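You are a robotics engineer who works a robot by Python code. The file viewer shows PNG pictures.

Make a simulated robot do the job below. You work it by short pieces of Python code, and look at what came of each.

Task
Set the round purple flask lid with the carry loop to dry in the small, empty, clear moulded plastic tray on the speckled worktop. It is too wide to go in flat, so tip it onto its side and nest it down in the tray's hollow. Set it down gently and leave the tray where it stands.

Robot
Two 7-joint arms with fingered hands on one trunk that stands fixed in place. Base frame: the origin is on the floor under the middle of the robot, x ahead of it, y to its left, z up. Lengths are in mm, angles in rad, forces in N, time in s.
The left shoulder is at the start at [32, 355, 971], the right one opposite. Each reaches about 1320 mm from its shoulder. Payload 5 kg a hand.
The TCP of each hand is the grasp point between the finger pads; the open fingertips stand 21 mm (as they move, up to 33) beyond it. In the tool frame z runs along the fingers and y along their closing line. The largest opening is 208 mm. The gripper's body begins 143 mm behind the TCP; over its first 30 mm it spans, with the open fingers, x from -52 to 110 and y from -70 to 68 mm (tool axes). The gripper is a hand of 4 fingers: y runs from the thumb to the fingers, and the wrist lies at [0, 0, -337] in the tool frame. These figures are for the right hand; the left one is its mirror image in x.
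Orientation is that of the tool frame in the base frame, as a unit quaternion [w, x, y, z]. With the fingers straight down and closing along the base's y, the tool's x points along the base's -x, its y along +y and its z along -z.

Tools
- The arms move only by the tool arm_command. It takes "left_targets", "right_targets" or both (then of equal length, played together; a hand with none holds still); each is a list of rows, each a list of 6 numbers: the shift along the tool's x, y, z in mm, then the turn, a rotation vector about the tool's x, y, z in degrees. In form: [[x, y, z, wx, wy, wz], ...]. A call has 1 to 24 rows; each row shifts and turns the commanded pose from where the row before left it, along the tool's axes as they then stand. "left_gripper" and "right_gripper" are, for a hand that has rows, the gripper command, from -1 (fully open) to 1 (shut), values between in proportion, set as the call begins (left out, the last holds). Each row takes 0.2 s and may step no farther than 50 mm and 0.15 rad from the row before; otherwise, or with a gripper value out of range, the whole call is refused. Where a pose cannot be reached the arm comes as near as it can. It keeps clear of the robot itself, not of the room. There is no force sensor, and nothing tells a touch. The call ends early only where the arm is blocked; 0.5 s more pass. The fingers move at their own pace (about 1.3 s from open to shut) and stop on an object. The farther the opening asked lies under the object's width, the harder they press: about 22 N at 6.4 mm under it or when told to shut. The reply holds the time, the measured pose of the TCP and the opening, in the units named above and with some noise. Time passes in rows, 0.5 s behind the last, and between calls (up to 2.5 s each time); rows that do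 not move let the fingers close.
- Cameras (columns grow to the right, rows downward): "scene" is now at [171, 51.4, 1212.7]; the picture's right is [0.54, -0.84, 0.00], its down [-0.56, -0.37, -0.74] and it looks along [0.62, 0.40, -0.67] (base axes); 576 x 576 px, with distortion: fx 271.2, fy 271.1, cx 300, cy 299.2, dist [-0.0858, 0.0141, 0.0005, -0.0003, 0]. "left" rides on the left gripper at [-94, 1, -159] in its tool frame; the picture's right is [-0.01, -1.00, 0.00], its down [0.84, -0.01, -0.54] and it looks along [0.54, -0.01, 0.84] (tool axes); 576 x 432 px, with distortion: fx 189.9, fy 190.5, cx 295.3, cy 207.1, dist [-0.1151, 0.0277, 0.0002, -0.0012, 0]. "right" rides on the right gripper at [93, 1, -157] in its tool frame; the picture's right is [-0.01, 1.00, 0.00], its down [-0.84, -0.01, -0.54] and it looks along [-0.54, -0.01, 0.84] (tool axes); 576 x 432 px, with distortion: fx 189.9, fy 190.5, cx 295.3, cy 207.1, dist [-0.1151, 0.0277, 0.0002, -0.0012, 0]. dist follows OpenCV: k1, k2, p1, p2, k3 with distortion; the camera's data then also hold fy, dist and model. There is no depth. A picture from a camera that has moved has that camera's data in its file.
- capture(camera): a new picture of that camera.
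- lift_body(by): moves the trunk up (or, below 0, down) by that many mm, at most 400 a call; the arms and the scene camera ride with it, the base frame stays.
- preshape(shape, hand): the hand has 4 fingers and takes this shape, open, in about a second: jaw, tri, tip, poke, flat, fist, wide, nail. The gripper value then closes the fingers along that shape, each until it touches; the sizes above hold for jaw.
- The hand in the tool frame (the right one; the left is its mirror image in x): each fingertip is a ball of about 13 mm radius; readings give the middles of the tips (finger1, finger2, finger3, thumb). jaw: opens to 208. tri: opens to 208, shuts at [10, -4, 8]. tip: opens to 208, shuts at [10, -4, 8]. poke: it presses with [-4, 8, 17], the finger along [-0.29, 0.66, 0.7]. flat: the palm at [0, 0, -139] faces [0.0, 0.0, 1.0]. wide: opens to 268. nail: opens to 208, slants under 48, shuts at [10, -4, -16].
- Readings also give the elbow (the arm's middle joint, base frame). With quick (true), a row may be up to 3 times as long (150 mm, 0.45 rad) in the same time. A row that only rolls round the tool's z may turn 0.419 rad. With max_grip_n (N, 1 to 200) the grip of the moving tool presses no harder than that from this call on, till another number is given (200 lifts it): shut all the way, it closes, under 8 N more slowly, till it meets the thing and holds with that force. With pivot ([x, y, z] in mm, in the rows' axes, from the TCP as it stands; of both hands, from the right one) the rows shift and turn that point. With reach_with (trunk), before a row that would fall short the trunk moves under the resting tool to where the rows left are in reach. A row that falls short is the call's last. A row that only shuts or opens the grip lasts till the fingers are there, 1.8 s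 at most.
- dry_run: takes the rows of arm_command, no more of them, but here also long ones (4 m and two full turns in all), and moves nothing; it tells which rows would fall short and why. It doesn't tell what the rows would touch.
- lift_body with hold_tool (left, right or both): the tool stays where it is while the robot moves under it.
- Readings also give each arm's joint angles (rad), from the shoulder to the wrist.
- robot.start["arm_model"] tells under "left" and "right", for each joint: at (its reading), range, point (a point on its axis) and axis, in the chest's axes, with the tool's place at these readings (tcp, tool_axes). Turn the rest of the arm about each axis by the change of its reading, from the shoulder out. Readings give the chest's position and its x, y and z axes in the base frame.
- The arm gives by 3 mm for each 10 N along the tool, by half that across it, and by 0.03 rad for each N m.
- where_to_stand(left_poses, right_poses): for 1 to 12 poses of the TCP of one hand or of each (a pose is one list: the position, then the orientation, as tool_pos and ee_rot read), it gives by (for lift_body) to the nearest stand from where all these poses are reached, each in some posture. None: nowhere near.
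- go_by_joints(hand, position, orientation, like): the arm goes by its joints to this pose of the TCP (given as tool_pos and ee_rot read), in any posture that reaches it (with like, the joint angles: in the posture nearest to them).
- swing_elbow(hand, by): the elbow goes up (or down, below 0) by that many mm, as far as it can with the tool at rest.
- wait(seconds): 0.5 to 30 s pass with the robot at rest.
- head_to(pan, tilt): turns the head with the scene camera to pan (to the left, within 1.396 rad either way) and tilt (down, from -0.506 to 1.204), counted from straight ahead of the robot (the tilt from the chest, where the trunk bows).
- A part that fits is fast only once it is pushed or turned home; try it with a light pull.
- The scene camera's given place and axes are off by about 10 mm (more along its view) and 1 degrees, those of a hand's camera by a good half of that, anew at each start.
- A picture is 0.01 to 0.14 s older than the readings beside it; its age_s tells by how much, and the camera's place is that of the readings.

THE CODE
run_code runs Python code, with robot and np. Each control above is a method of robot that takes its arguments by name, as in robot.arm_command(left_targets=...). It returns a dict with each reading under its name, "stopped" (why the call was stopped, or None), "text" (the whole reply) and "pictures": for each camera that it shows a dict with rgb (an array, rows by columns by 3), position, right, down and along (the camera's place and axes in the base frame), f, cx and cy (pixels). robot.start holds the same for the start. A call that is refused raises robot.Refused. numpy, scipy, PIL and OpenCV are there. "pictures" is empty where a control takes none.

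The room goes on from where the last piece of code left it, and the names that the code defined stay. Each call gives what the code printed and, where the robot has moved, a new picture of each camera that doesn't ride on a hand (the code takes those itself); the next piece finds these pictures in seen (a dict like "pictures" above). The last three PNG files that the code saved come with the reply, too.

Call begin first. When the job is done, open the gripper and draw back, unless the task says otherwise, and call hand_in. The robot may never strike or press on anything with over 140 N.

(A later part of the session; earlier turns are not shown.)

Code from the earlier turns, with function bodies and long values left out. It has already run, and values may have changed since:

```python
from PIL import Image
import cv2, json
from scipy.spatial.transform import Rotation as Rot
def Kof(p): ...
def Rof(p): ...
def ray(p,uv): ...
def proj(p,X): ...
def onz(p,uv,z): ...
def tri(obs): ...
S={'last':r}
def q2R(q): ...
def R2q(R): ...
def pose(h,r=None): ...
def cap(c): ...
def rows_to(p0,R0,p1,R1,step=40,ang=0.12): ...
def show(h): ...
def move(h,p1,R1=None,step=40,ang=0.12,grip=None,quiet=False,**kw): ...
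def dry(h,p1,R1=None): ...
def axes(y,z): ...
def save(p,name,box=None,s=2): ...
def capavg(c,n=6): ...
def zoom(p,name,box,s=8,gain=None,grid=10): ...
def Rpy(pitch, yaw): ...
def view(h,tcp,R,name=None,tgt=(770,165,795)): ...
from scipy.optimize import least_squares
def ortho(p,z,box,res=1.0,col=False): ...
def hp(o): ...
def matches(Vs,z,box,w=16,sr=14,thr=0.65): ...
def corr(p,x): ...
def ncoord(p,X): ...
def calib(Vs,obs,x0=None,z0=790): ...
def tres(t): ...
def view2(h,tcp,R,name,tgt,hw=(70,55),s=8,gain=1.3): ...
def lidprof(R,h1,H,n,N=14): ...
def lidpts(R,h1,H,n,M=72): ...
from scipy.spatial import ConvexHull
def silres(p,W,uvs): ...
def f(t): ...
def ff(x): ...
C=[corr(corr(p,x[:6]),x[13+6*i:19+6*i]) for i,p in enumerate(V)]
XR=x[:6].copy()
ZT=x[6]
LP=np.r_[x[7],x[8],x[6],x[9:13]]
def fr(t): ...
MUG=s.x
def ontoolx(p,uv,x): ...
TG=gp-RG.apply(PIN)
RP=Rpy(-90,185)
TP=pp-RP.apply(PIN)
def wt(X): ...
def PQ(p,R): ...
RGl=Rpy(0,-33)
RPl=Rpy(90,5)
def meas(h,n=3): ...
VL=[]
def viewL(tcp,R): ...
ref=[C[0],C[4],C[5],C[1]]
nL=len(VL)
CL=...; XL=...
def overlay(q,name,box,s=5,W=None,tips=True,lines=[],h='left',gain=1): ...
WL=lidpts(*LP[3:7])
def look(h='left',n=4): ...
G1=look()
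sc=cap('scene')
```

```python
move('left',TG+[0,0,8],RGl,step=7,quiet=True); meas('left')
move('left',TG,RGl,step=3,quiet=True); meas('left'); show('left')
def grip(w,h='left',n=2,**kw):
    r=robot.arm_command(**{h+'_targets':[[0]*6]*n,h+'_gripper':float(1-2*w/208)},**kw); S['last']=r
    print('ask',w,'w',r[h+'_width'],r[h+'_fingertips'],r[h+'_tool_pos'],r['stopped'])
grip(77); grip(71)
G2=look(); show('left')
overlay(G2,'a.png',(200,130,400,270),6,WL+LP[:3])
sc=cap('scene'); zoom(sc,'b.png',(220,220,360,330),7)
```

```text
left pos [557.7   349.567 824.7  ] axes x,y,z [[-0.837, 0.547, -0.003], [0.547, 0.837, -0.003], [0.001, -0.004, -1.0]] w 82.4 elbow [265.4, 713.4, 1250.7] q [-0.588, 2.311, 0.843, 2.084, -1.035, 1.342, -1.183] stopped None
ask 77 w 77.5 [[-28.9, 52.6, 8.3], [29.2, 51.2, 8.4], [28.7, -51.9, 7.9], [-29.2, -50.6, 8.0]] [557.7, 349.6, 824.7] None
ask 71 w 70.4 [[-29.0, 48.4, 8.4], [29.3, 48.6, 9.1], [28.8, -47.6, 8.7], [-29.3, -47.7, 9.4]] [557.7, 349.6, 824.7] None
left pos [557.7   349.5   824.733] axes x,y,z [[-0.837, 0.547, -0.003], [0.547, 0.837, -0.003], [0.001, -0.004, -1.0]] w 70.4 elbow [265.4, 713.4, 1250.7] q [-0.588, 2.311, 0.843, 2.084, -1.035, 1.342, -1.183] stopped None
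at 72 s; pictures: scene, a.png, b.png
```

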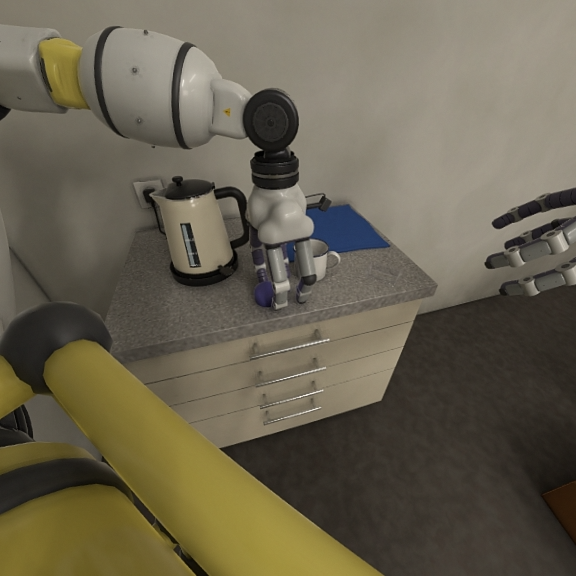

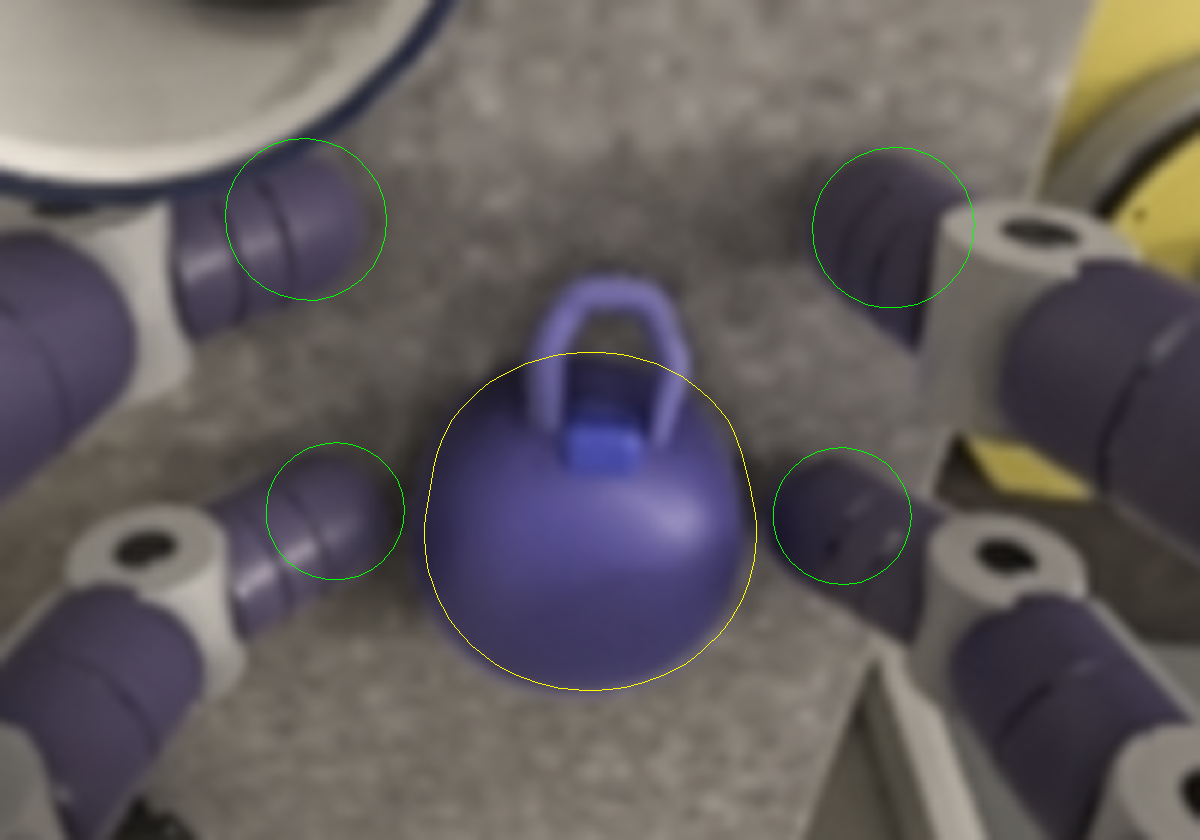

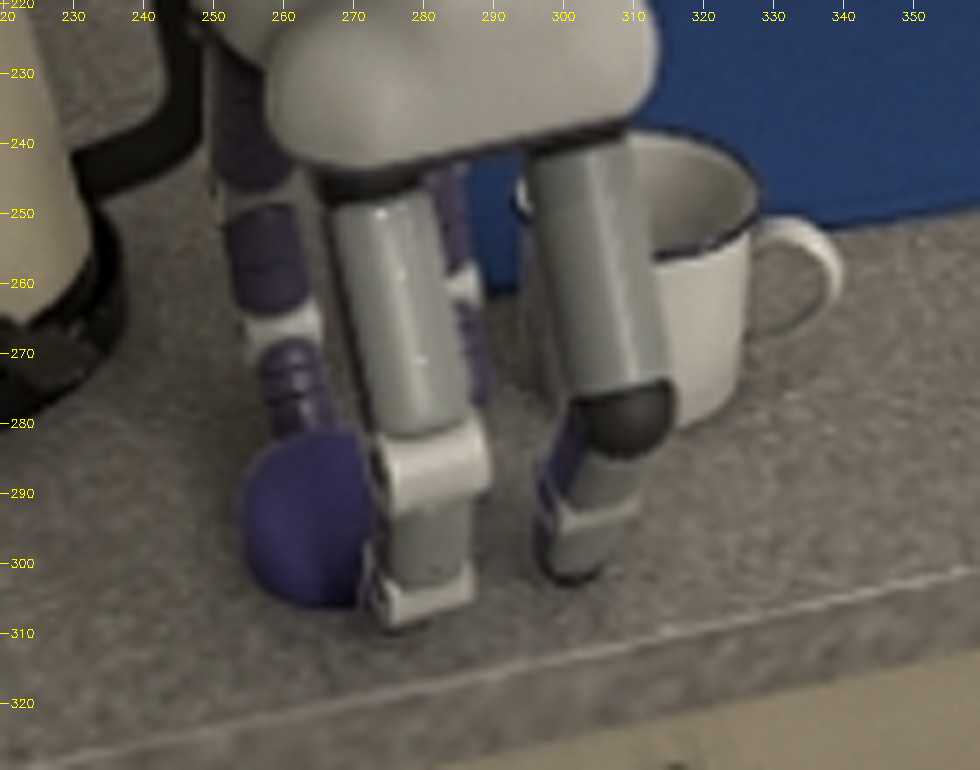

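```python
grip(65); grip(60); grip(56,n=3)
G3=look(); show('left'); print(S['last']['left_fingertips'])
overlay(G3,'a.png',(200,130,400,270),6,WL+LP[:3])
```

```text
ask 65 w 64.4 [[-28.3, 43.5, 8.0], [29.5, 46.3, 8.8], [28.9, -45.9, 9.1], [-29.1, -45.3, 7.3]] [557.7, 349.5, 824.7] None
ask 60 w 60.1 [[-29.0, 43.1, 9.9], [28.8, 42.7, 9.5], [28.8, -43.0, 9.4], [-28.6, -43.9, 7.9]] [557.7, 349.5, 824.9] None
ask 56 w 57.4 [[-29.0, 41.2, 7.1], [28.6, 42.5, 9.1], [28.9, -42.3, 9.6], [-28.9, -39.6, 8.4]] [557.7, 349.6, 824.7] None
left pos [557.7   349.567 824.733] axes x,y,z [[-0.837, 0.547, -0.003], [0.547, 0.837, -0.003], [0.001, -0.004, -1.0]] w 56.5 elbow [265.4, 713.4, 1250.7] q [-0.588, 2.311, 0.843, 2.084, -1.035, 1.342, -1.183] stopped None
[[-29.0, 41.2, 7.1], [28.6, 42.5, 9.1], [28.9, -42.3, 9.6], [-28.9, -39.6, 8.4]]
at 77 s; pictures: scene, a.png
```

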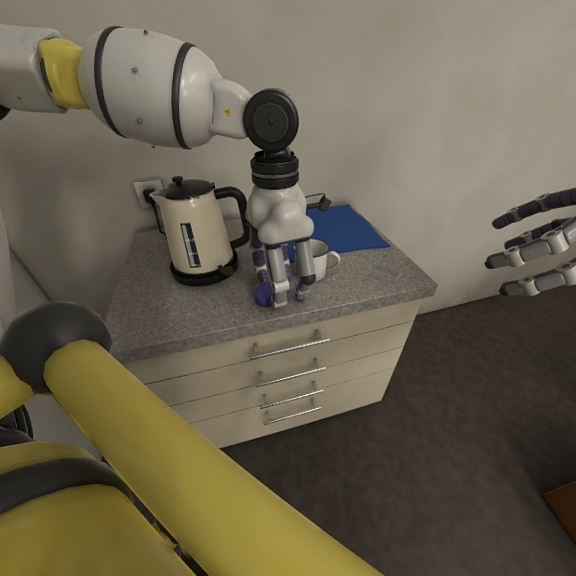

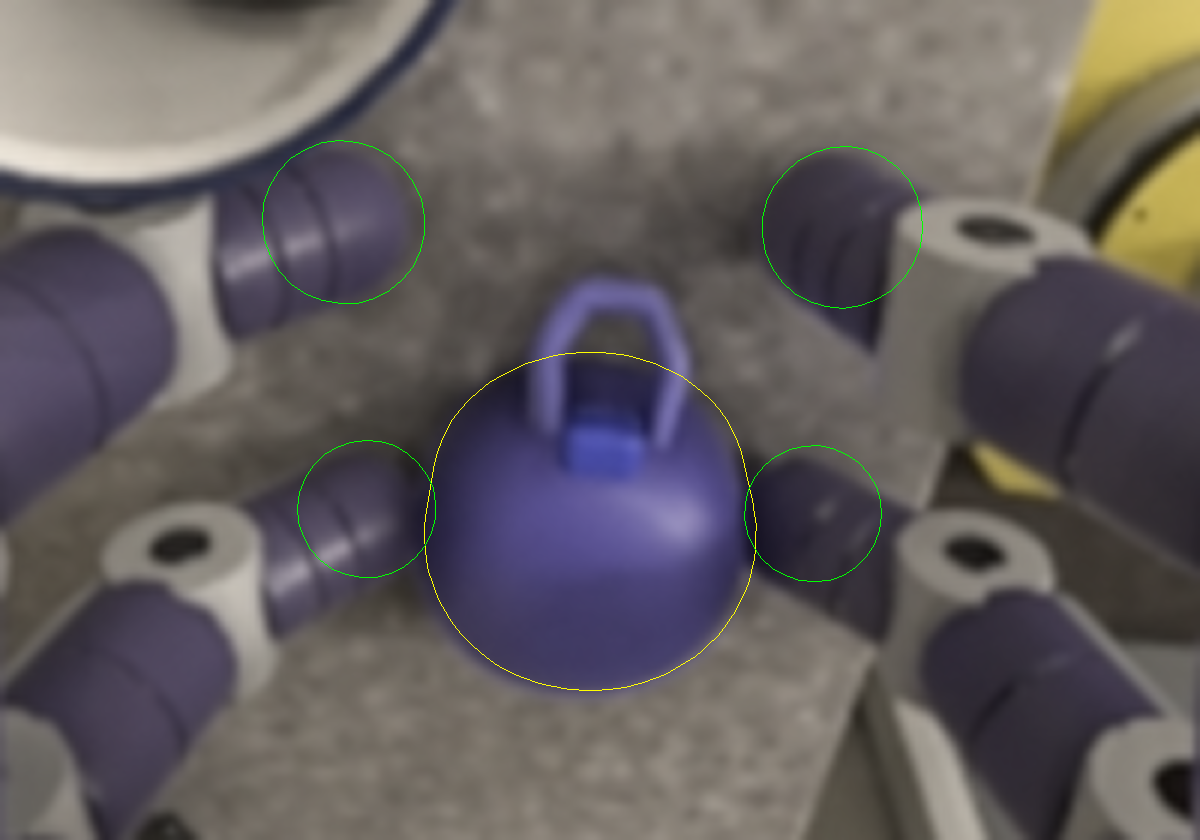

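```python
grip(52,n=3)
G4=look()
move('left',TG+[0,0,15],RGl,step=4,quiet=True)
G5=look(); show('left'); print(S['last']['left_fingertips'])
def crop(p,box,s): return cv2.resize(p['rgb'][box[1]:box[3],box[0]:box[2]],None,fx=s,fy=s,interpolation=cv2.INTER_CUBIC)
bx=(245,150,350,260)
Image.fromarray(np.hstack([crop(G4,bx,6),crop(G5,bx,6)])).save('a.png')
sc=cap('scene'); zoom(sc,'b.png',(220,220,360,330),7)
```

```text
ask 52 w 52.5 [[-29.0, 37.9, 8.4], [28.6, 42.5, 9.1], [28.9, -42.3, 9.6], [-29.0, -37.6, 8.0]] [557.7, 349.5, 825.0] None
left pos [556.9 350.  840.2] axes x,y,z [[-0.837, 0.547, -0.003], [0.547, 0.837, -0.003], [0.001, -0.004, -1.0]] w 52.0 elbow [265.6, 711.1, 1257.5] q [-0.572, 2.313, 0.85, 2.073, -1.016, 1.361, -1.192] stopped None
[[-29.0, 37.9, 8.4], [29.1, 40.6, 8.4], [28.4, -40.4, 9.1], [-29.0, -37.6, 8.0]]
at 83 s; pictures: scene, a.png, b.png
```

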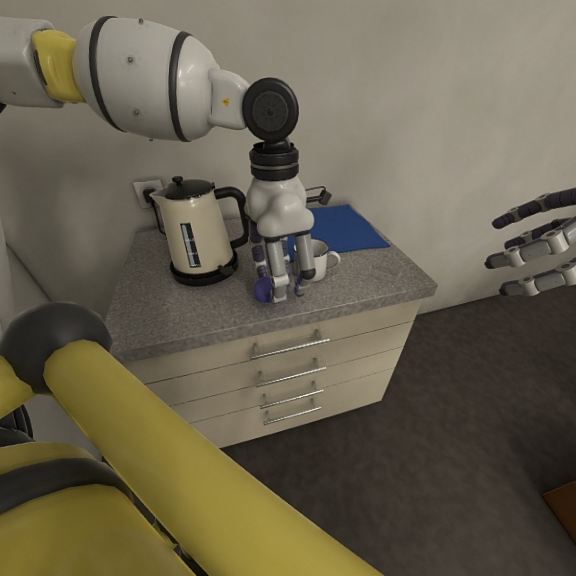

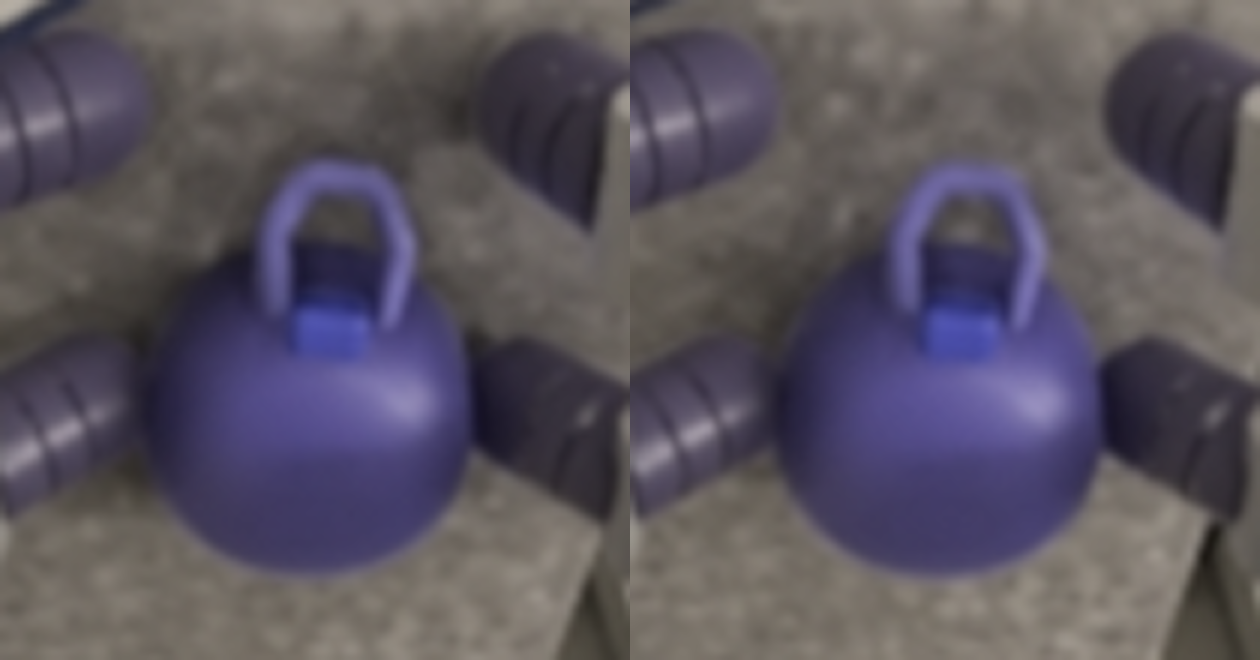

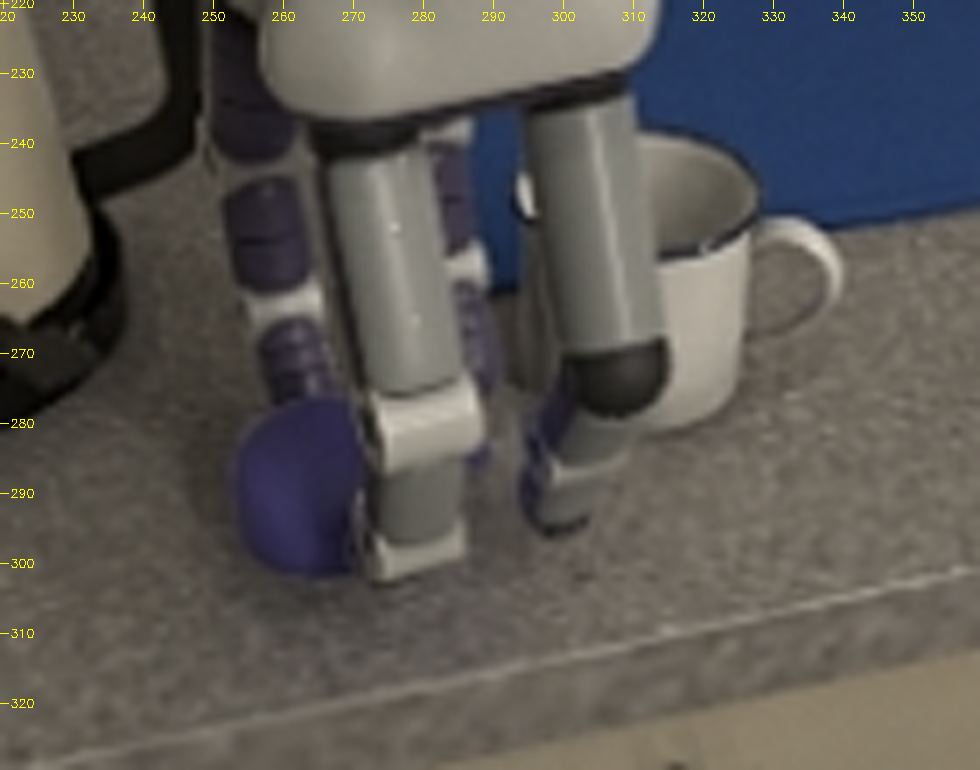

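```python
move('left',TG+[-5,-3,115],RGl,step=15,quiet=True)
dry('left',[690,200,960],Rpy(35,-12))
move('left',[690,200,960],Rpy(35,-12),step=20,ang=0.06)
dry('left',TP+[0,0,100],RPl)
dry('left',TP,RPl)
G6=look()
Image.fromarray(np.hstack([crop(G4,bx,6),crop(G6,bx,6)])).save('a.png')
```

```text
every row is in reach
left fingertips at the last pose, as now bent (base frame): [[726.0, 233.0, 969.0], [680.0, 244.0, 935.0], [664.0, 164.0, 934.0], [711.0, 158.0, 968.0]]
left pos [690.2 200.2 960.3] axes x,y,z [[-0.805, 0.167, -0.569], [0.201, 0.98, 0.003], [0.558, -0.113, -0.822]] w 52.0 elbow [284.8, 649.9, 1304.0] q [-0.557, 2.463, 1.031, 2.101, -1.431, 1.066, -0.429] stopped None
left hand would fall short: row 4 (row 4: joint 1, 2, 5 at its end (1 is at the shoulder); short by 5.0 mm and 0.087 rad; another posture of the arm reaches the last pose; with reach_with the robot looks for a place from which the rows are in reach)
left fingertips at the last pose, as now bent (base frame): [[750.0, 211.0, 995.0], [750.0, 212.0, 937.0], [756.0, 132.0, 937.0], [756.0, 134.0, 995.0]]
left hand would fall short: row 4 (row 4: joint 1, 2, 5 at its end (1 is at the shoulder); short by 22.0 mm and 0.192 rad; another posture of the arm reaches the last pose; with reach_with the robot looks for a place from which the rows are in reach)
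left fingertips at the last pose, as now bent (base frame): [[750.0, 211.0, 895.0], [749.0, 212.0, 837.0], [756.0, 132.0, 837.0], [756.0, 134.0, 895.0]]
at 89 s; pictures: scene, a.png
```

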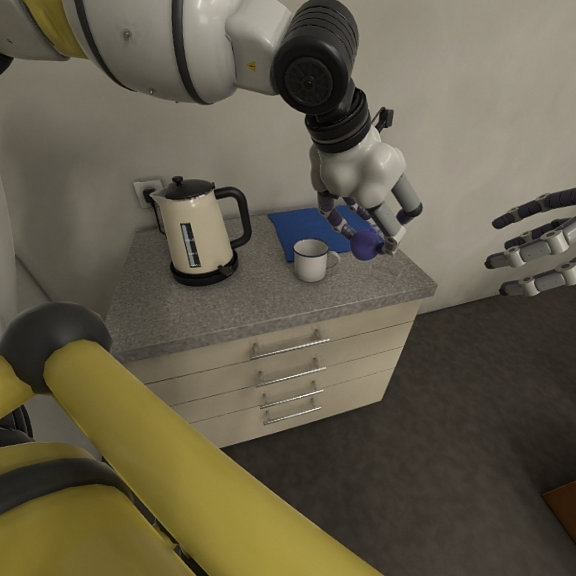

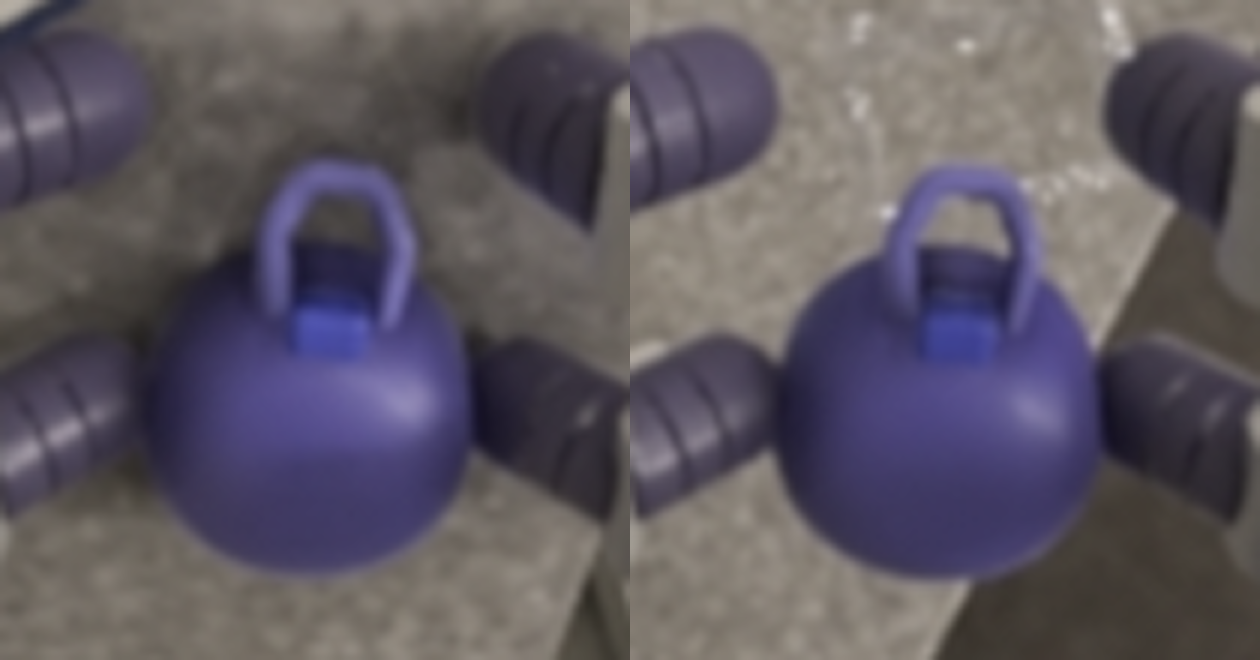

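```python
AM=robot.start['arm_model']
def chest(): return np.array(S['last']['chest position']),np.array(S['last']['chest axes']).T
def fk(h,q,ch):
    m=AM[h]; Rc=np.eye(3);tc=np.zeros(3); pts=[]
    for i in range(7):
        a=np.array(m['axis'][i]);a=a/np.linalg.norm(a);p=np.array(m['point'][i]); pts.append(Rc@p+tc)
        Ri=Rot.from_rotvec(a*(q[i]-m['at'][i])).as_matrix(); tc=Rc@(p-Ri@p)+tc; Rc=Rc@Ri
    cp,cR=ch
    return cp+cR@(Rc@np.array(m['tcp'])+tc),Rot.from_matrix(cR@Rc@np.array(m['tool_axes']).T),np.array(pts)@cR.T+cp
q0=np.array(S['last']['left_joint angles']); p,R,pts=fk('left',q0,chest()); print(p,np.degrees((R.inv()*pose('left')[1]).as_rotvec()),pts)
rng=np.array(AM['left']['range'])
def ik(h,p,R,ch,qi,w=0.0):
    rg=np.array(AM[h]['range'])
    def f(q):
        a,b,_=fk(h,q,ch); return np.r_[(a-p)/100,(b.inv()*R).as_rotvec()*3,w*(q-qi)]
    s=least_squares(f,np.clip(qi,rg[:,0]+.01,rg[:,1]-.01),bounds=(rg[:,0],rg[:,1]),max_nfev=60); return s.x,np.linalg.norm(s.fun[:6])
rs=np.random.RandomState(0)
for dz in [0,-150,150]:
    cp,cR=chest(); ch=(cp+[0,0,dz],cR); sols=[]
    for k in range(40):
        q,e=ik('left',TP,RPl,ch,rs.uniform(rng[:,0],rng[:,1]))
        if e<0.005: sols.append((q,fk('left',q,ch)[2][3],np.min(np.minimum(q-rng[:,0],rng[:,1]-q))))
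    print('dz',dz)
    for q,el,mg in sorted(sols,key=lambda s:-s[1][2]): print(q.round(2),el.round(),round(mg,2))
```

```text
[690.523 200.614 958.504] [-0.016 -0.035  0.005] [[  31.878  269.1    972.044]
 [  31.878  355.8    972.044]
 [  99.377  452.285 1069.581]
 [ 283.925  652.58  1302.98 ]
 [ 372.667  525.598 1297.219]
 [ 501.961  239.563 1235.338]
 [ 532.726  233.254 1190.108]]
dz 0
[ 2.17  0.26 -2.38  2.35 -2.86  1.84  0.85] [ 472.  460. 1210.] 0.0
[ 2.17  0.26 -2.38  2.35 -2.86  1.84  0.85] [ 472.  460. 1210.] 0.0
[ 2.17  0.26 -2.38  2.35 -2.86  1.84  0.85] [ 472.  460. 1210.] 0.0
[ 1.6   0.57 -1.82  2.36 -0.14 -1.89 -2.96] [481. 600. 956.] 0.04
[ 1.59  0.57 -1.81  2.36 -0.15 -1.89 -2.98] [480. 601. 949.] 0.03
[ 1.58  0.57 -1.8   2.36 -0.15 -1.89 -2.98] [479. 601. 948.] 0.02
[ 1.56  0.58 -1.78  2.36 -0.16 -1.88 -3.  ] [478. 603. 938.] 0.0
[ 0.9   0.51 -1.13  2.36 -0.49 -1.68  2.7 ] [390. 574. 681.] 0.16
[ 0.86  0.49 -1.09  2.36 -0.51 -1.66  2.65] [380. 566. 663.] 0.16
[ 0.66  0.37 -0.89  2.36  2.55  1.54 -0.68] [330. 513. 588.] 0.16
[ 0.59  0.31 -0.82  2.36  2.53  1.48 -0.76] [308. 486. 562.] 0.16
[ 0.48  0.21 -0.72  2.36  2.49  1.39 -0.89] [270. 438. 528.] 0.16
[ 0.47  0.2  -0.71  2.36  2.49  1.38 -0.9 ] [265. 431. 524.] 0.16
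[ 0.45  0.17 -0.69  2.36 -0.66 -1.36  2.21] [257. 419. 518.] 0.16
[ 0.13 -0.38 -0.38  2.36 -0.63 -0.93  1.61] [102. 152. 509.] 0.02
[ 0.13 -0.38 -0.38  2.36 -0.63 -0.93  1.61] [102. 152. 509.] 0.02
[ 0.14 -0.36 -0.4   2.36 -0.64 -0.95  1.64] [108. 164. 505.] 0.04
[ 0.14 -0.35 -0.4   2.36 -0.64 -0.96  1.65] [110. 167. 504.] 0.05
[ 0.16 -0.31 -0.42  2.36  2.49  0.99 -1.44] [120. 188. 497.] 0.1
[ 0.35  0.04 -0.6   2.36 -0.68 -1.25  2.07] [214. 355. 495.] 0.16
[ 0.31 -0.02 -0.56  2.36 -0.68 -1.2   2.  ] [195. 325. 489.] 0.16
[ 0.29 -0.06 -0.54  2.36  2.46  1.17 -1.17] [185. 308. 487.] 0.16
[ 0.28 -0.08 -0.52  2.36  2.46  1.16 -1.2 ] [178. 296. 486.] 0.16
[ 0.24 -0.14 -0.49  2.36  2.46  1.11 -1.27] [161. 265. 486.] 0.16
[ 0.27 -0.1  -0.52  2.36  2.46  1.14 -1.22] [174. 288. 486.] 0.16
[ 0.25 -0.14 -0.5   2.36 -0.68 -1.11  1.88] [163. 269. 486.] 0.16
dz -150
[ 2.03  0.56 -1.85  2.38 -2.86  1.82  0.3 ] [450. 595. 993.] 0.0
[ 2.03  0.56 -1.85  2.38 -2.86  1.82  0.29] [450. 595. 992.] 0.0
[ 2.03  0.56 -1.85  2.38 -2.86  1.82  0.29] [450. 595. 992.] 0.0
[ 1.93  0.58 -1.76  2.38  0.23 -1.84 -2.94] [459. 603. 954.] 0.07
[ 1.89  0.58 -1.71  2.38  0.2  -1.85 -2.98] [463. 606. 935.] 0.02
[ 1.86  0.59 -1.69  2.38  0.19 -1.85 -3.  ] [465. 607. 926.] 0.0
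[ 1.53  0.57 -1.36  2.38  0.01 -1.88  2.97] [479. 602. 788.] 0.03
[ 1.5   0.57 -1.34  2.38 -0.01 -1.88  2.94] [479. 599. 778.] 0.06
[ 1.27  0.49 -1.11  2.38 -0.15 -1.87  2.7 ] [473. 568. 677.] 0.14
[ 1.07  0.39 -0.93  2.38  2.86  1.82 -0.66] [457. 521. 591.] 0.0
[ 1.04  0.36 -0.9   2.38  2.84  1.81 -0.7 ] [453. 510. 577.] 0.02
[ 1.01  0.34 -0.86  2.38 -0.32 -1.79  2.4 ] [448. 499. 562.] 0.14
[ 0.89  0.23 -0.75  2.38 -0.41 -1.73  2.24] [424. 446. 507.] 0.14
[ 0.77  0.08 -0.64  2.38 -0.49 -1.65  2.06] [391. 376. 459.] 0.14
[ 0.49 -0.4  -0.39  2.38  2.51  1.32 -1.59] [263. 144. 419.] 0.0
[ 0.5  -0.4  -0.39  2.38  2.51  1.32 -1.59] [263. 144. 419.] 0.0
[ 0.5  -0.4  -0.39  2.38  2.51  1.32 -1.59] [264. 144. 419.] 0.0
[ 0.51 -0.38 -0.4   2.38 -0.63 -1.34  1.58] [269. 154. 417.] 0.02
[ 0.51 -0.37 -0.41  2.38 -0.63 -1.34  1.59] [272. 158. 416.] 0.03
[ 0.51 -0.37 -0.41  2.38  2.51  1.35 -1.55] [273. 160. 416.] 0.04
[ 0.52 -0.34 -0.42  2.38  2.52  1.36 -1.53] [279. 170. 415.] 0.06
[ 0.59 -0.21 -0.47  2.38 -0.6  -1.45  1.74] [314. 232. 414.] 0.14
dz 150
[ 1.28  0.57 -1.83  2.22 -0.47 -1.82 -2.97] [450. 602. 963.] 0.03
[ 1.27  0.57 -1.83  2.22 -0.47 -1.81 -2.98] [449. 603. 960.] 0.02
[ 1.26  0.58 -1.82  2.22 -0.48 -1.81 -2.99] [447. 603. 957.] 0.02
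[ 1.25  0.58 -1.81  2.22 -0.48 -1.81 -2.99] [446. 604. 954.] 0.01
[ 1.25  0.58 -1.81  2.22 -0.48 -1.8  -2.99] [445. 604. 954.] 0.01
[ 1.25  0.58 -1.81  2.22 -0.48 -1.8  -2.99] [445. 604. 953.] 0.01
[ 0.84  0.59 -1.38  2.22 -0.68 -1.6   2.98] [353. 607. 814.] 0.02
[ 0.8   0.58 -1.34  2.22 -0.69 -1.58  2.95] [344. 605. 803.] 0.05
[ 0.7   0.55 -1.23  2.22  2.41  1.52 -0.26] [315. 593. 769.] 0.29
[ 0.61  0.52 -1.14  2.22  2.38  1.46 -0.33] [290. 581. 743.] 0.29
[ 0.46  0.45 -0.98  2.22 -0.81 -1.34  2.7 ] [241. 549. 698.] 0.29
[ 0.36  0.38 -0.87  2.22  2.31  1.25 -0.53] [204. 517. 669.] 0.29
[ 0.33  0.35 -0.83  2.22  2.3   1.22 -0.56] [191. 505. 660.] 0.29
[-0.13 -0.4  -0.29  2.22 -0.62 -0.53  1.67] [-14. 147. 658.] 0.0
[-0.13 -0.4  -0.29  2.22 -0.62 -0.53  1.67] [-14. 147. 658.] 0.0
[-0.13 -0.4  -0.29  2.22 -0.62 -0.53  1.67] [-14. 147. 658.] 0.0
[-0.13 -0.4  -0.29  2.22 -0.62 -0.53  1.67] [-14. 147. 658.] 0.0
[-0.13 -0.4  -0.29  2.22 -0.62 -0.53  1.67] [-14. 148. 657.] 0.0
[-0.09 -0.3  -0.34  2.22 -0.71 -0.6   1.84] [ -1. 194. 639.] 0.1
[ 0.17  0.19 -0.66  2.22 -0.87 -1.04  2.4 ] [123. 428. 624.] 0.29
[-0.05 -0.19 -0.4   2.22 -0.78 -0.69  1.98] [ 18. 244. 624.] 0.21
[-0.04 -0.18 -0.41  2.22 -0.79 -0.7   2.  ] [ 21. 250. 622.] 0.22
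[ 0.12  0.12 -0.6   2.22  2.28  0.97 -0.81] [ 99. 394. 617.] 0.29
[-0.   -0.09 -0.46  2.22 -0.83 -0.77  2.11] [ 39. 292. 615.] 0.29
at 89 s; pictures: none, as the robot has not moved
```

```python
o=ortho(CL[1],ZT,(520,860,20,400),0.4); o=np.ascontiguousarray(np.clip(o,0,255).astype(np.uint8))
def o2(p): return (int((p[1]-20)/.4),int((p[0]-520)/.4))
cv2.line(o,o2((812,33)),o2((812-760*.5,33+650*.5)),(255,0,0),1)
cv2.circle(o,o2((638,254)),80,(255,255,0),1); cv2.circle(o,o2(MUG),105,(0,255,0),1)
Image.fromarray(o).save('a.png')
for ad in [-115,-100]:
    av2=np.array([np.cos(np.radians(ad)),np.sin(np.radians(ad)),0]); L2=np.array([638,254,ZT])
    TG2=L2+[0,0,25]+35*av2; print(ad,TG2)
    print(robot.where_to_stand(right_poses=[PQ(TG2,Rpy(0,ad+180)),PQ(TG2+[0,0,100],Rpy(0,ad+180)),PQ(TP,RP),PQ(TP+[0,0,80],RP)])['text'])
    dry('left',TG2,Rpy(0,ad))
def track(h,q,wps,ch=None):
    ch=ch or chest(); p0,R0,_=fk(h,q,ch)
    for p1,R1 in wps:
        rv=(R0.inv()*R1).as_rotvec()
        for t in np.linspace(0,1,9)[1:]:
            q,e=ik(h,p0+(np.array(p1)-p0)*t,R0*Rot.from_rotvec(rv*t),ch,q,0.01)
        print(np.round(p1),q.round(2),'e',round(e,3),'elbow',fk(h,q,ch)[2][3].round()); p0,R0=np.array(p1,float),R1
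ad=-115; av2=np.array([np.cos(np.radians(ad)),np.sin(np.radians(ad)),0]); TG2=L2+[0,0,25]+35*av2
track('right',np.array(S['last']['right_joint angles']),[(TG2+[0,0,100],Rpy(0,65)),(TG2,Rpy(0,65)),(TG2+[0,0,110],Rpy(0,65)),([690,190,950],Rpy(-10,140)),([720,180,950],Rpy(-50,185)),(TP+[0,0,80],RP),(TP,RP)])
```

```text
-115 [623.208 222.279 824.752]
by: None
every row is in reach
left fingertips at the last pose, as now bent (base frame): [[646.0, 180.0, 815.0], [672.0, 232.0, 815.0], [599.0, 266.0, 816.0], [576.0, 213.0, 816.0]]
-100 [631.922 219.532 824.752]
by: None
every row is in reach
left fingertips at the last pose, as now bent (base frame): [[665.0, 185.0, 815.0], [676.0, 242.0, 816.0], [597.0, 255.0, 816.0], [589.0, 198.0, 816.0]]
[623. 222. 925.] [ 1.87 -0.23 -1.26  1.1  -1.46  1.9   1.82] e 0.0 elbow [ 502. -206. 1105.]
[623. 222. 825.] [ 1.75 -0.19 -1.33  1.21 -1.52  1.81  1.86] e 0.0 elbow [ 520. -224. 1047.]
[623. 222. 935.] [ 1.88 -0.23 -1.25  1.08 -1.45  1.91  1.81] e 0.0 elbow [ 500. -204. 1111.]
[690 190 950] [ 1.94 -0.25 -1.32  0.98 -1.57  1.95  0.37] e 0.0 elbow [ 489. -192. 1134.]
[720 180 950] [ 2.   -0.01 -1.53  1.72 -2.06  1.61  0.06] e 0.0 elbow [ 504. -313. 1163.]
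[745. 171. 948.] [ 2.01 -0.09 -1.91  1.92 -2.77  1.77  0.48] e 0.0 elbow [ 503. -273. 1152.]
[745. 171. 868.] [ 1.92 -0.14 -2.01  1.9  -2.85  1.8   0.56] e 0.0 elbow [ 515. -253. 1105.]
at 89 s; pictures: scene, a.png
```

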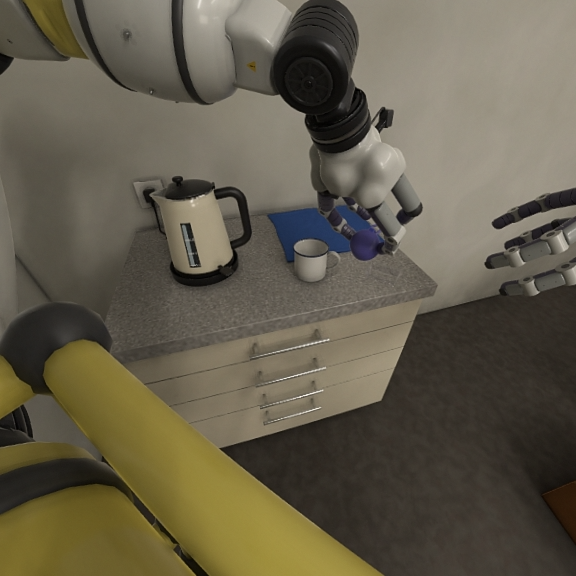

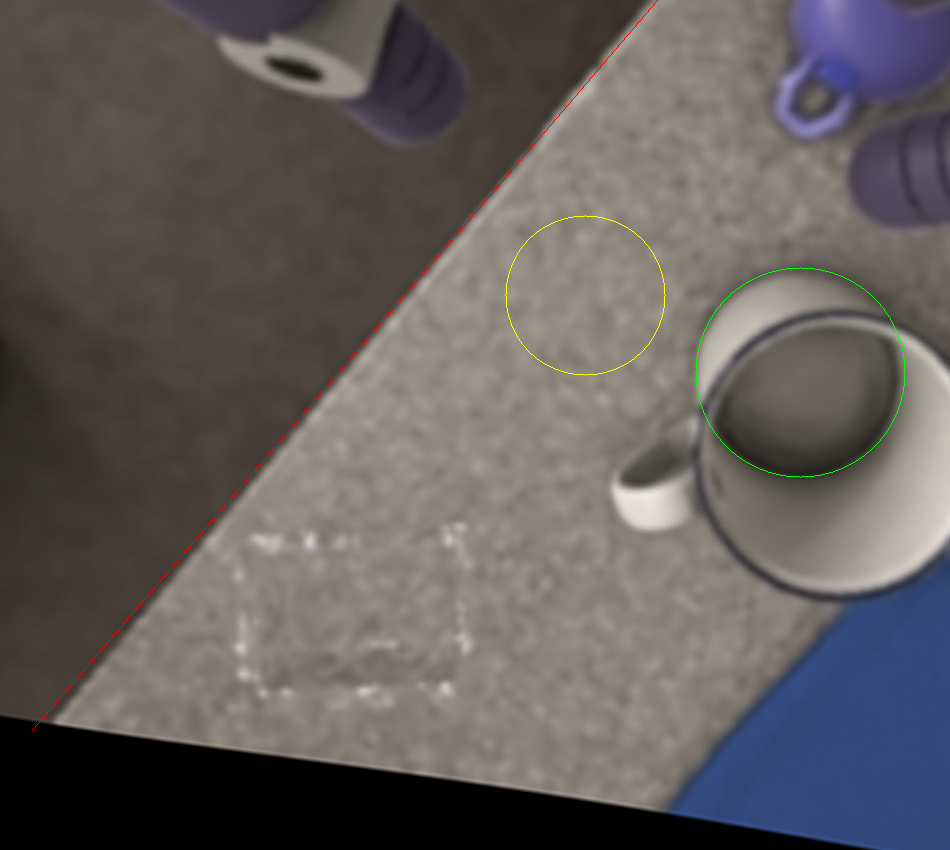

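```python
ad=-122; av2=np.array([np.cos(np.radians(ad)),np.sin(np.radians(ad)),0]); L2=np.array([642,249,ZT]); TG2=L2+[0,0,25.2]+35*av2; RL2=Rpy(0,ad)
print(TG2)
dry('left',TG2+[0,0,115],RL2)
move('left',[650,215,955],Rpy(0,-50),step=20,ang=0.07,quiet=True)
move('left',TG2+[0,0,115],RL2,step=20,ang=0.08,quiet=True); meas('left')
move('left',TG2+[0,0,50],RL2,step=12,quiet=True)
G7=look(); show('left')
Image.fromarray(np.hstack([crop(G4,bx,6),crop(G7,bx,6)])).save('a.png')
overlay(G7,'b.png',(60,40,520,400),2.5,WL+L2)
```

```text
[623.453 219.318 824.952]
every row is in reach
left fingertips at the last pose, as now bent (base frame): [[641.0, 174.0, 931.0], [673.0, 223.0, 931.0], [605.0, 265.0, 931.0], [576.0, 215.0, 931.0]]
left pos [623.9   219.3   874.033] axes x,y,z [[0.529, 0.849, 0.003], [0.849, -0.529, 0.004], [0.004, 0.0, -1.0]] w 52.0 elbow [400.3, 633.4, 1190.1] q [-0.97, 2.492, 1.356, 1.847, -1.122, 1.581, -2.548] stopped None
at 101 s; pictures: scene, a.png, b.png
```

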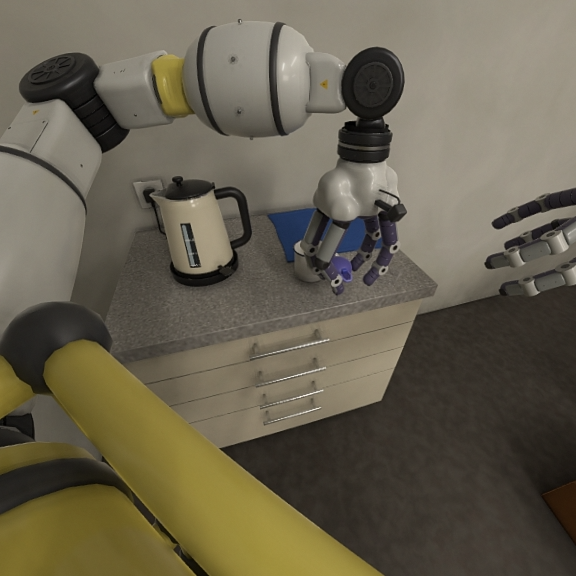

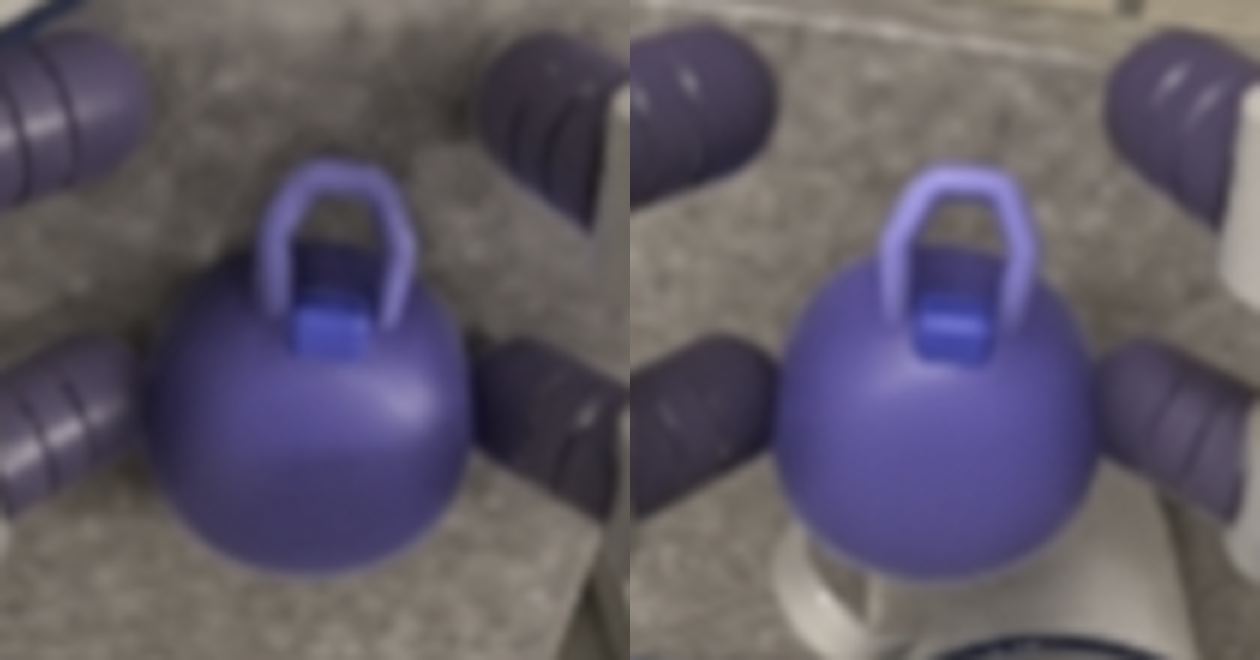

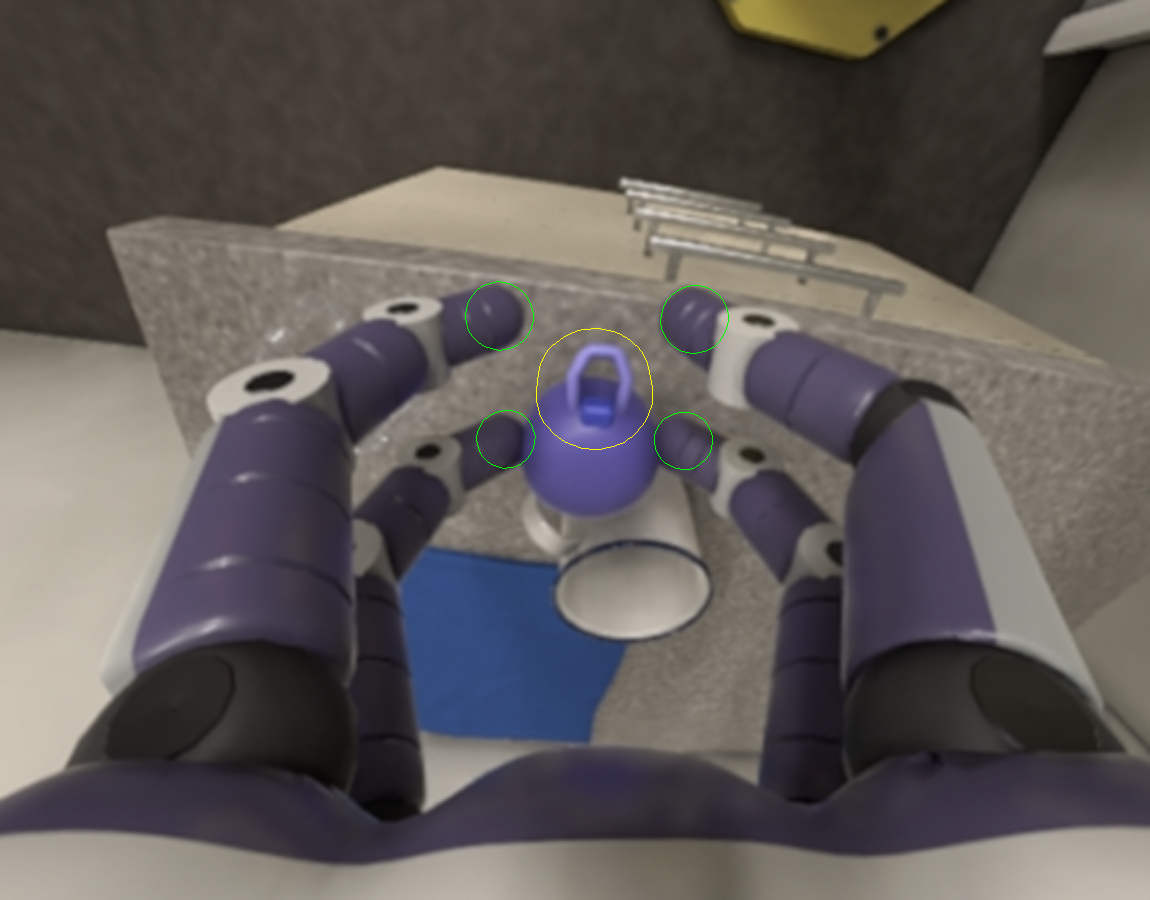

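```python
move('left',TG2+[0,0,12],RL2,step=10,quiet=True); meas('left'); show('left')
move('left',TG2+[0,0,0.3],RL2,step=2,quiet=True); meas('left'); show('left')
G8=look()
grip(58); grip(66); grip(78)
G9=look()
Image.fromarray(np.hstack([crop(G8,bx,6),crop(G9,bx,6)])).save('a.png')
overlay(G9,'b.png',(150,100,430,330),4,WL+L2)
```

```text
left pos [622.967 219.3   838.3  ] axes x,y,z [[0.528, 0.849, -0.004], [0.849, -0.528, -0.005], [-0.006, -0.001, -1.0]] w 52.0 elbow [403.1, 634.9, 1182.7] q [-0.977, 2.491, 1.302, 1.874, -1.136, 1.52, -2.546] stopped None
left pos [623.7 219.5 824.7] axes x,y,z [[0.528, 0.849, 0.006], [0.849, -0.528, 0.001], [0.004, 0.005, -1.0]] w 52.0 elbow [402.7, 633.0, 1180.9] q [-0.984, 2.491, 1.286, 1.888, -1.155, 1.499, -2.538] stopped None
ask 58 w 56.7 [[-28.6, 41.1, 8.0], [28.8, 39.8, 8.0], [28.6, -40.2, 8.1], [-28.9, -42.6, 8.4]] [623.7, 219.5, 824.5] None
ask 66 w 63.8 [[-28.6, 45.0, 8.6], [28.6, 39.6, 6.7], [28.6, -39.9, 6.2], [-29.5, -45.4, 8.7]] [623.7, 219.5, 824.5] None
ask 78 w 77.1 [[-28.6, 51.5, 7.6], [29.4, 51.3, 7.9], [29.2, -51.7, 7.5], [-29.1, -52.7, 9.1]] [623.7, 219.5, 824.6] None
at 114 s; pictures: scene, a.png, b.png
```

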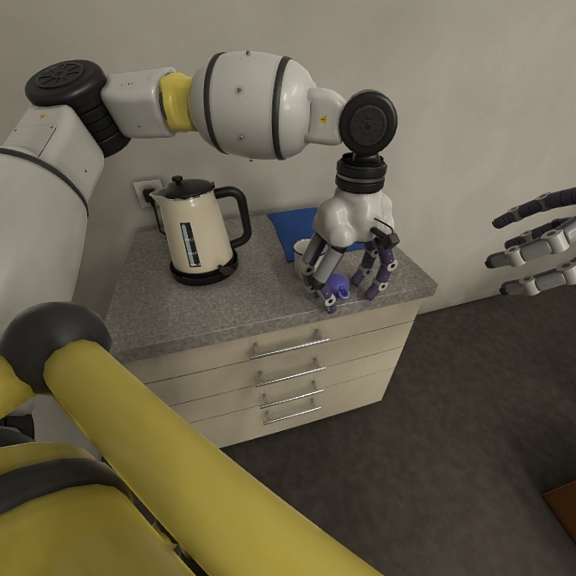

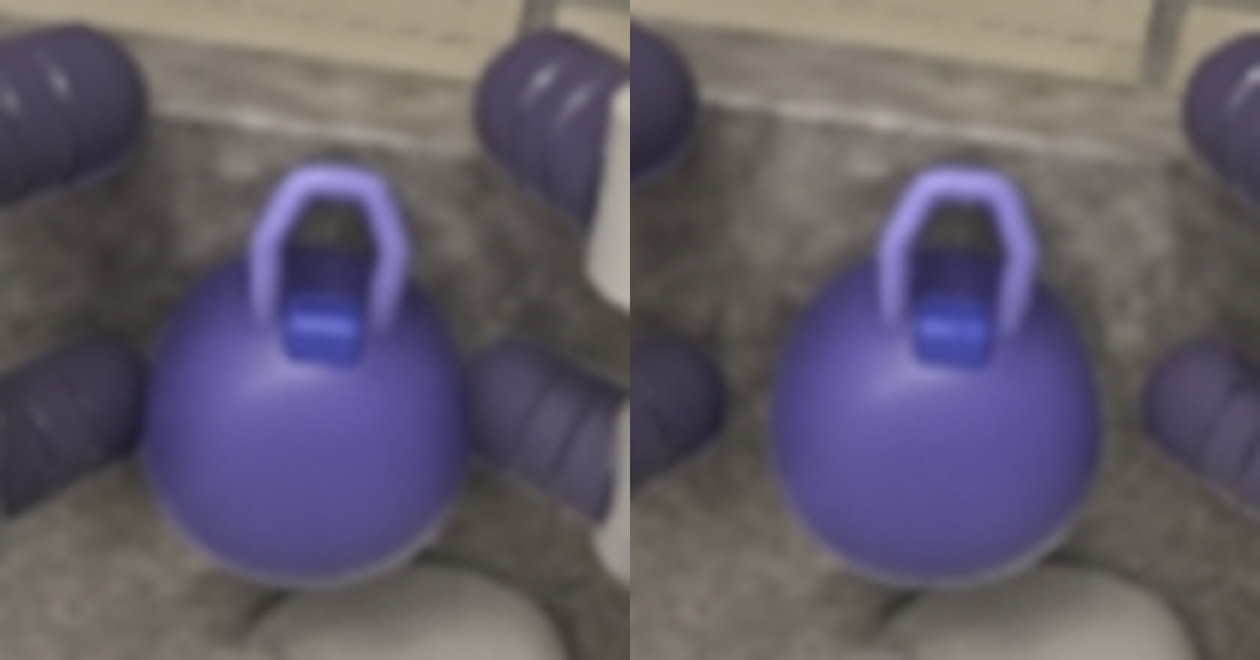

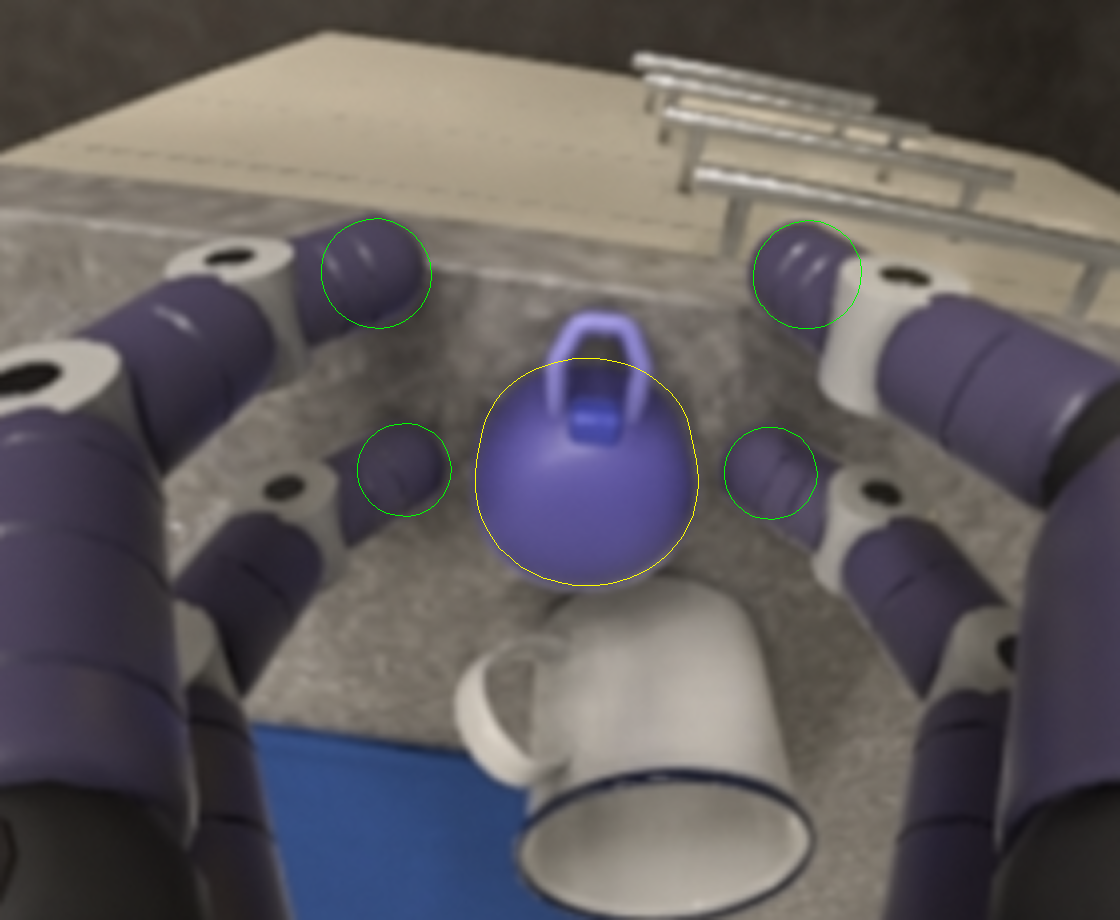

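```python
move('left',TG2+[0,0,60],RL2,step=15,quiet=True)
move('left',TG2+[0,0,160],RL2,step=30,quiet=True)
G10=look()
move('left',[660,380,1120],Rpy(0,-100),quiet=True)
move('left',[680,560,1160],Rpy(0,-90),grip=0.7); print(wt(S['last']['left_elbow']))
RR2=Rpy(0,ad+180)
print(robot.where_to_stand(right_poses=[PQ(TG2,RR2),PQ(TG2+[0,0,100],RR2),PQ(TP,RP),PQ(TP+[0,0,80],RP)])['text'])
dry('right',TG2+[0,0,110],RR2)
dry('right',TG2,RR2)
overlay(G10,'b.png',(150,30,430,260),4,WL+L2,tips=False)
```

```text
left pos [ 679.1  560.7 1163.5] axes x,y,z [[0.001, 1.0, 0.01], [1.0, -0.001, 0.004], [0.004, 0.01, -1.0]] w 31.2 elbow [276.3, 679.6, 1281.9] q [-0.572, 2.393, 1.077, 1.166, -1.042, 2.012, -2.777] stopped None
[ 827.  143. 1282.]
by: 100.0
every row is in reach
right fingertips at the last pose, as now bent (base frame): [[530.0, 242.0, 927.0], [561.0, 291.0, 927.0], [715.0, 195.0, 927.0], [685.0, 146.0, 927.0]]
every row is in reach
right fingertips at the last pose, as now bent (base frame): [[530.0, 242.0, 817.0], [560.0, 291.0, 817.0], [715.0, 195.0, 817.0], [684.0, 146.0, 817.0]]
at 122 s; pictures: scene, b.png
```

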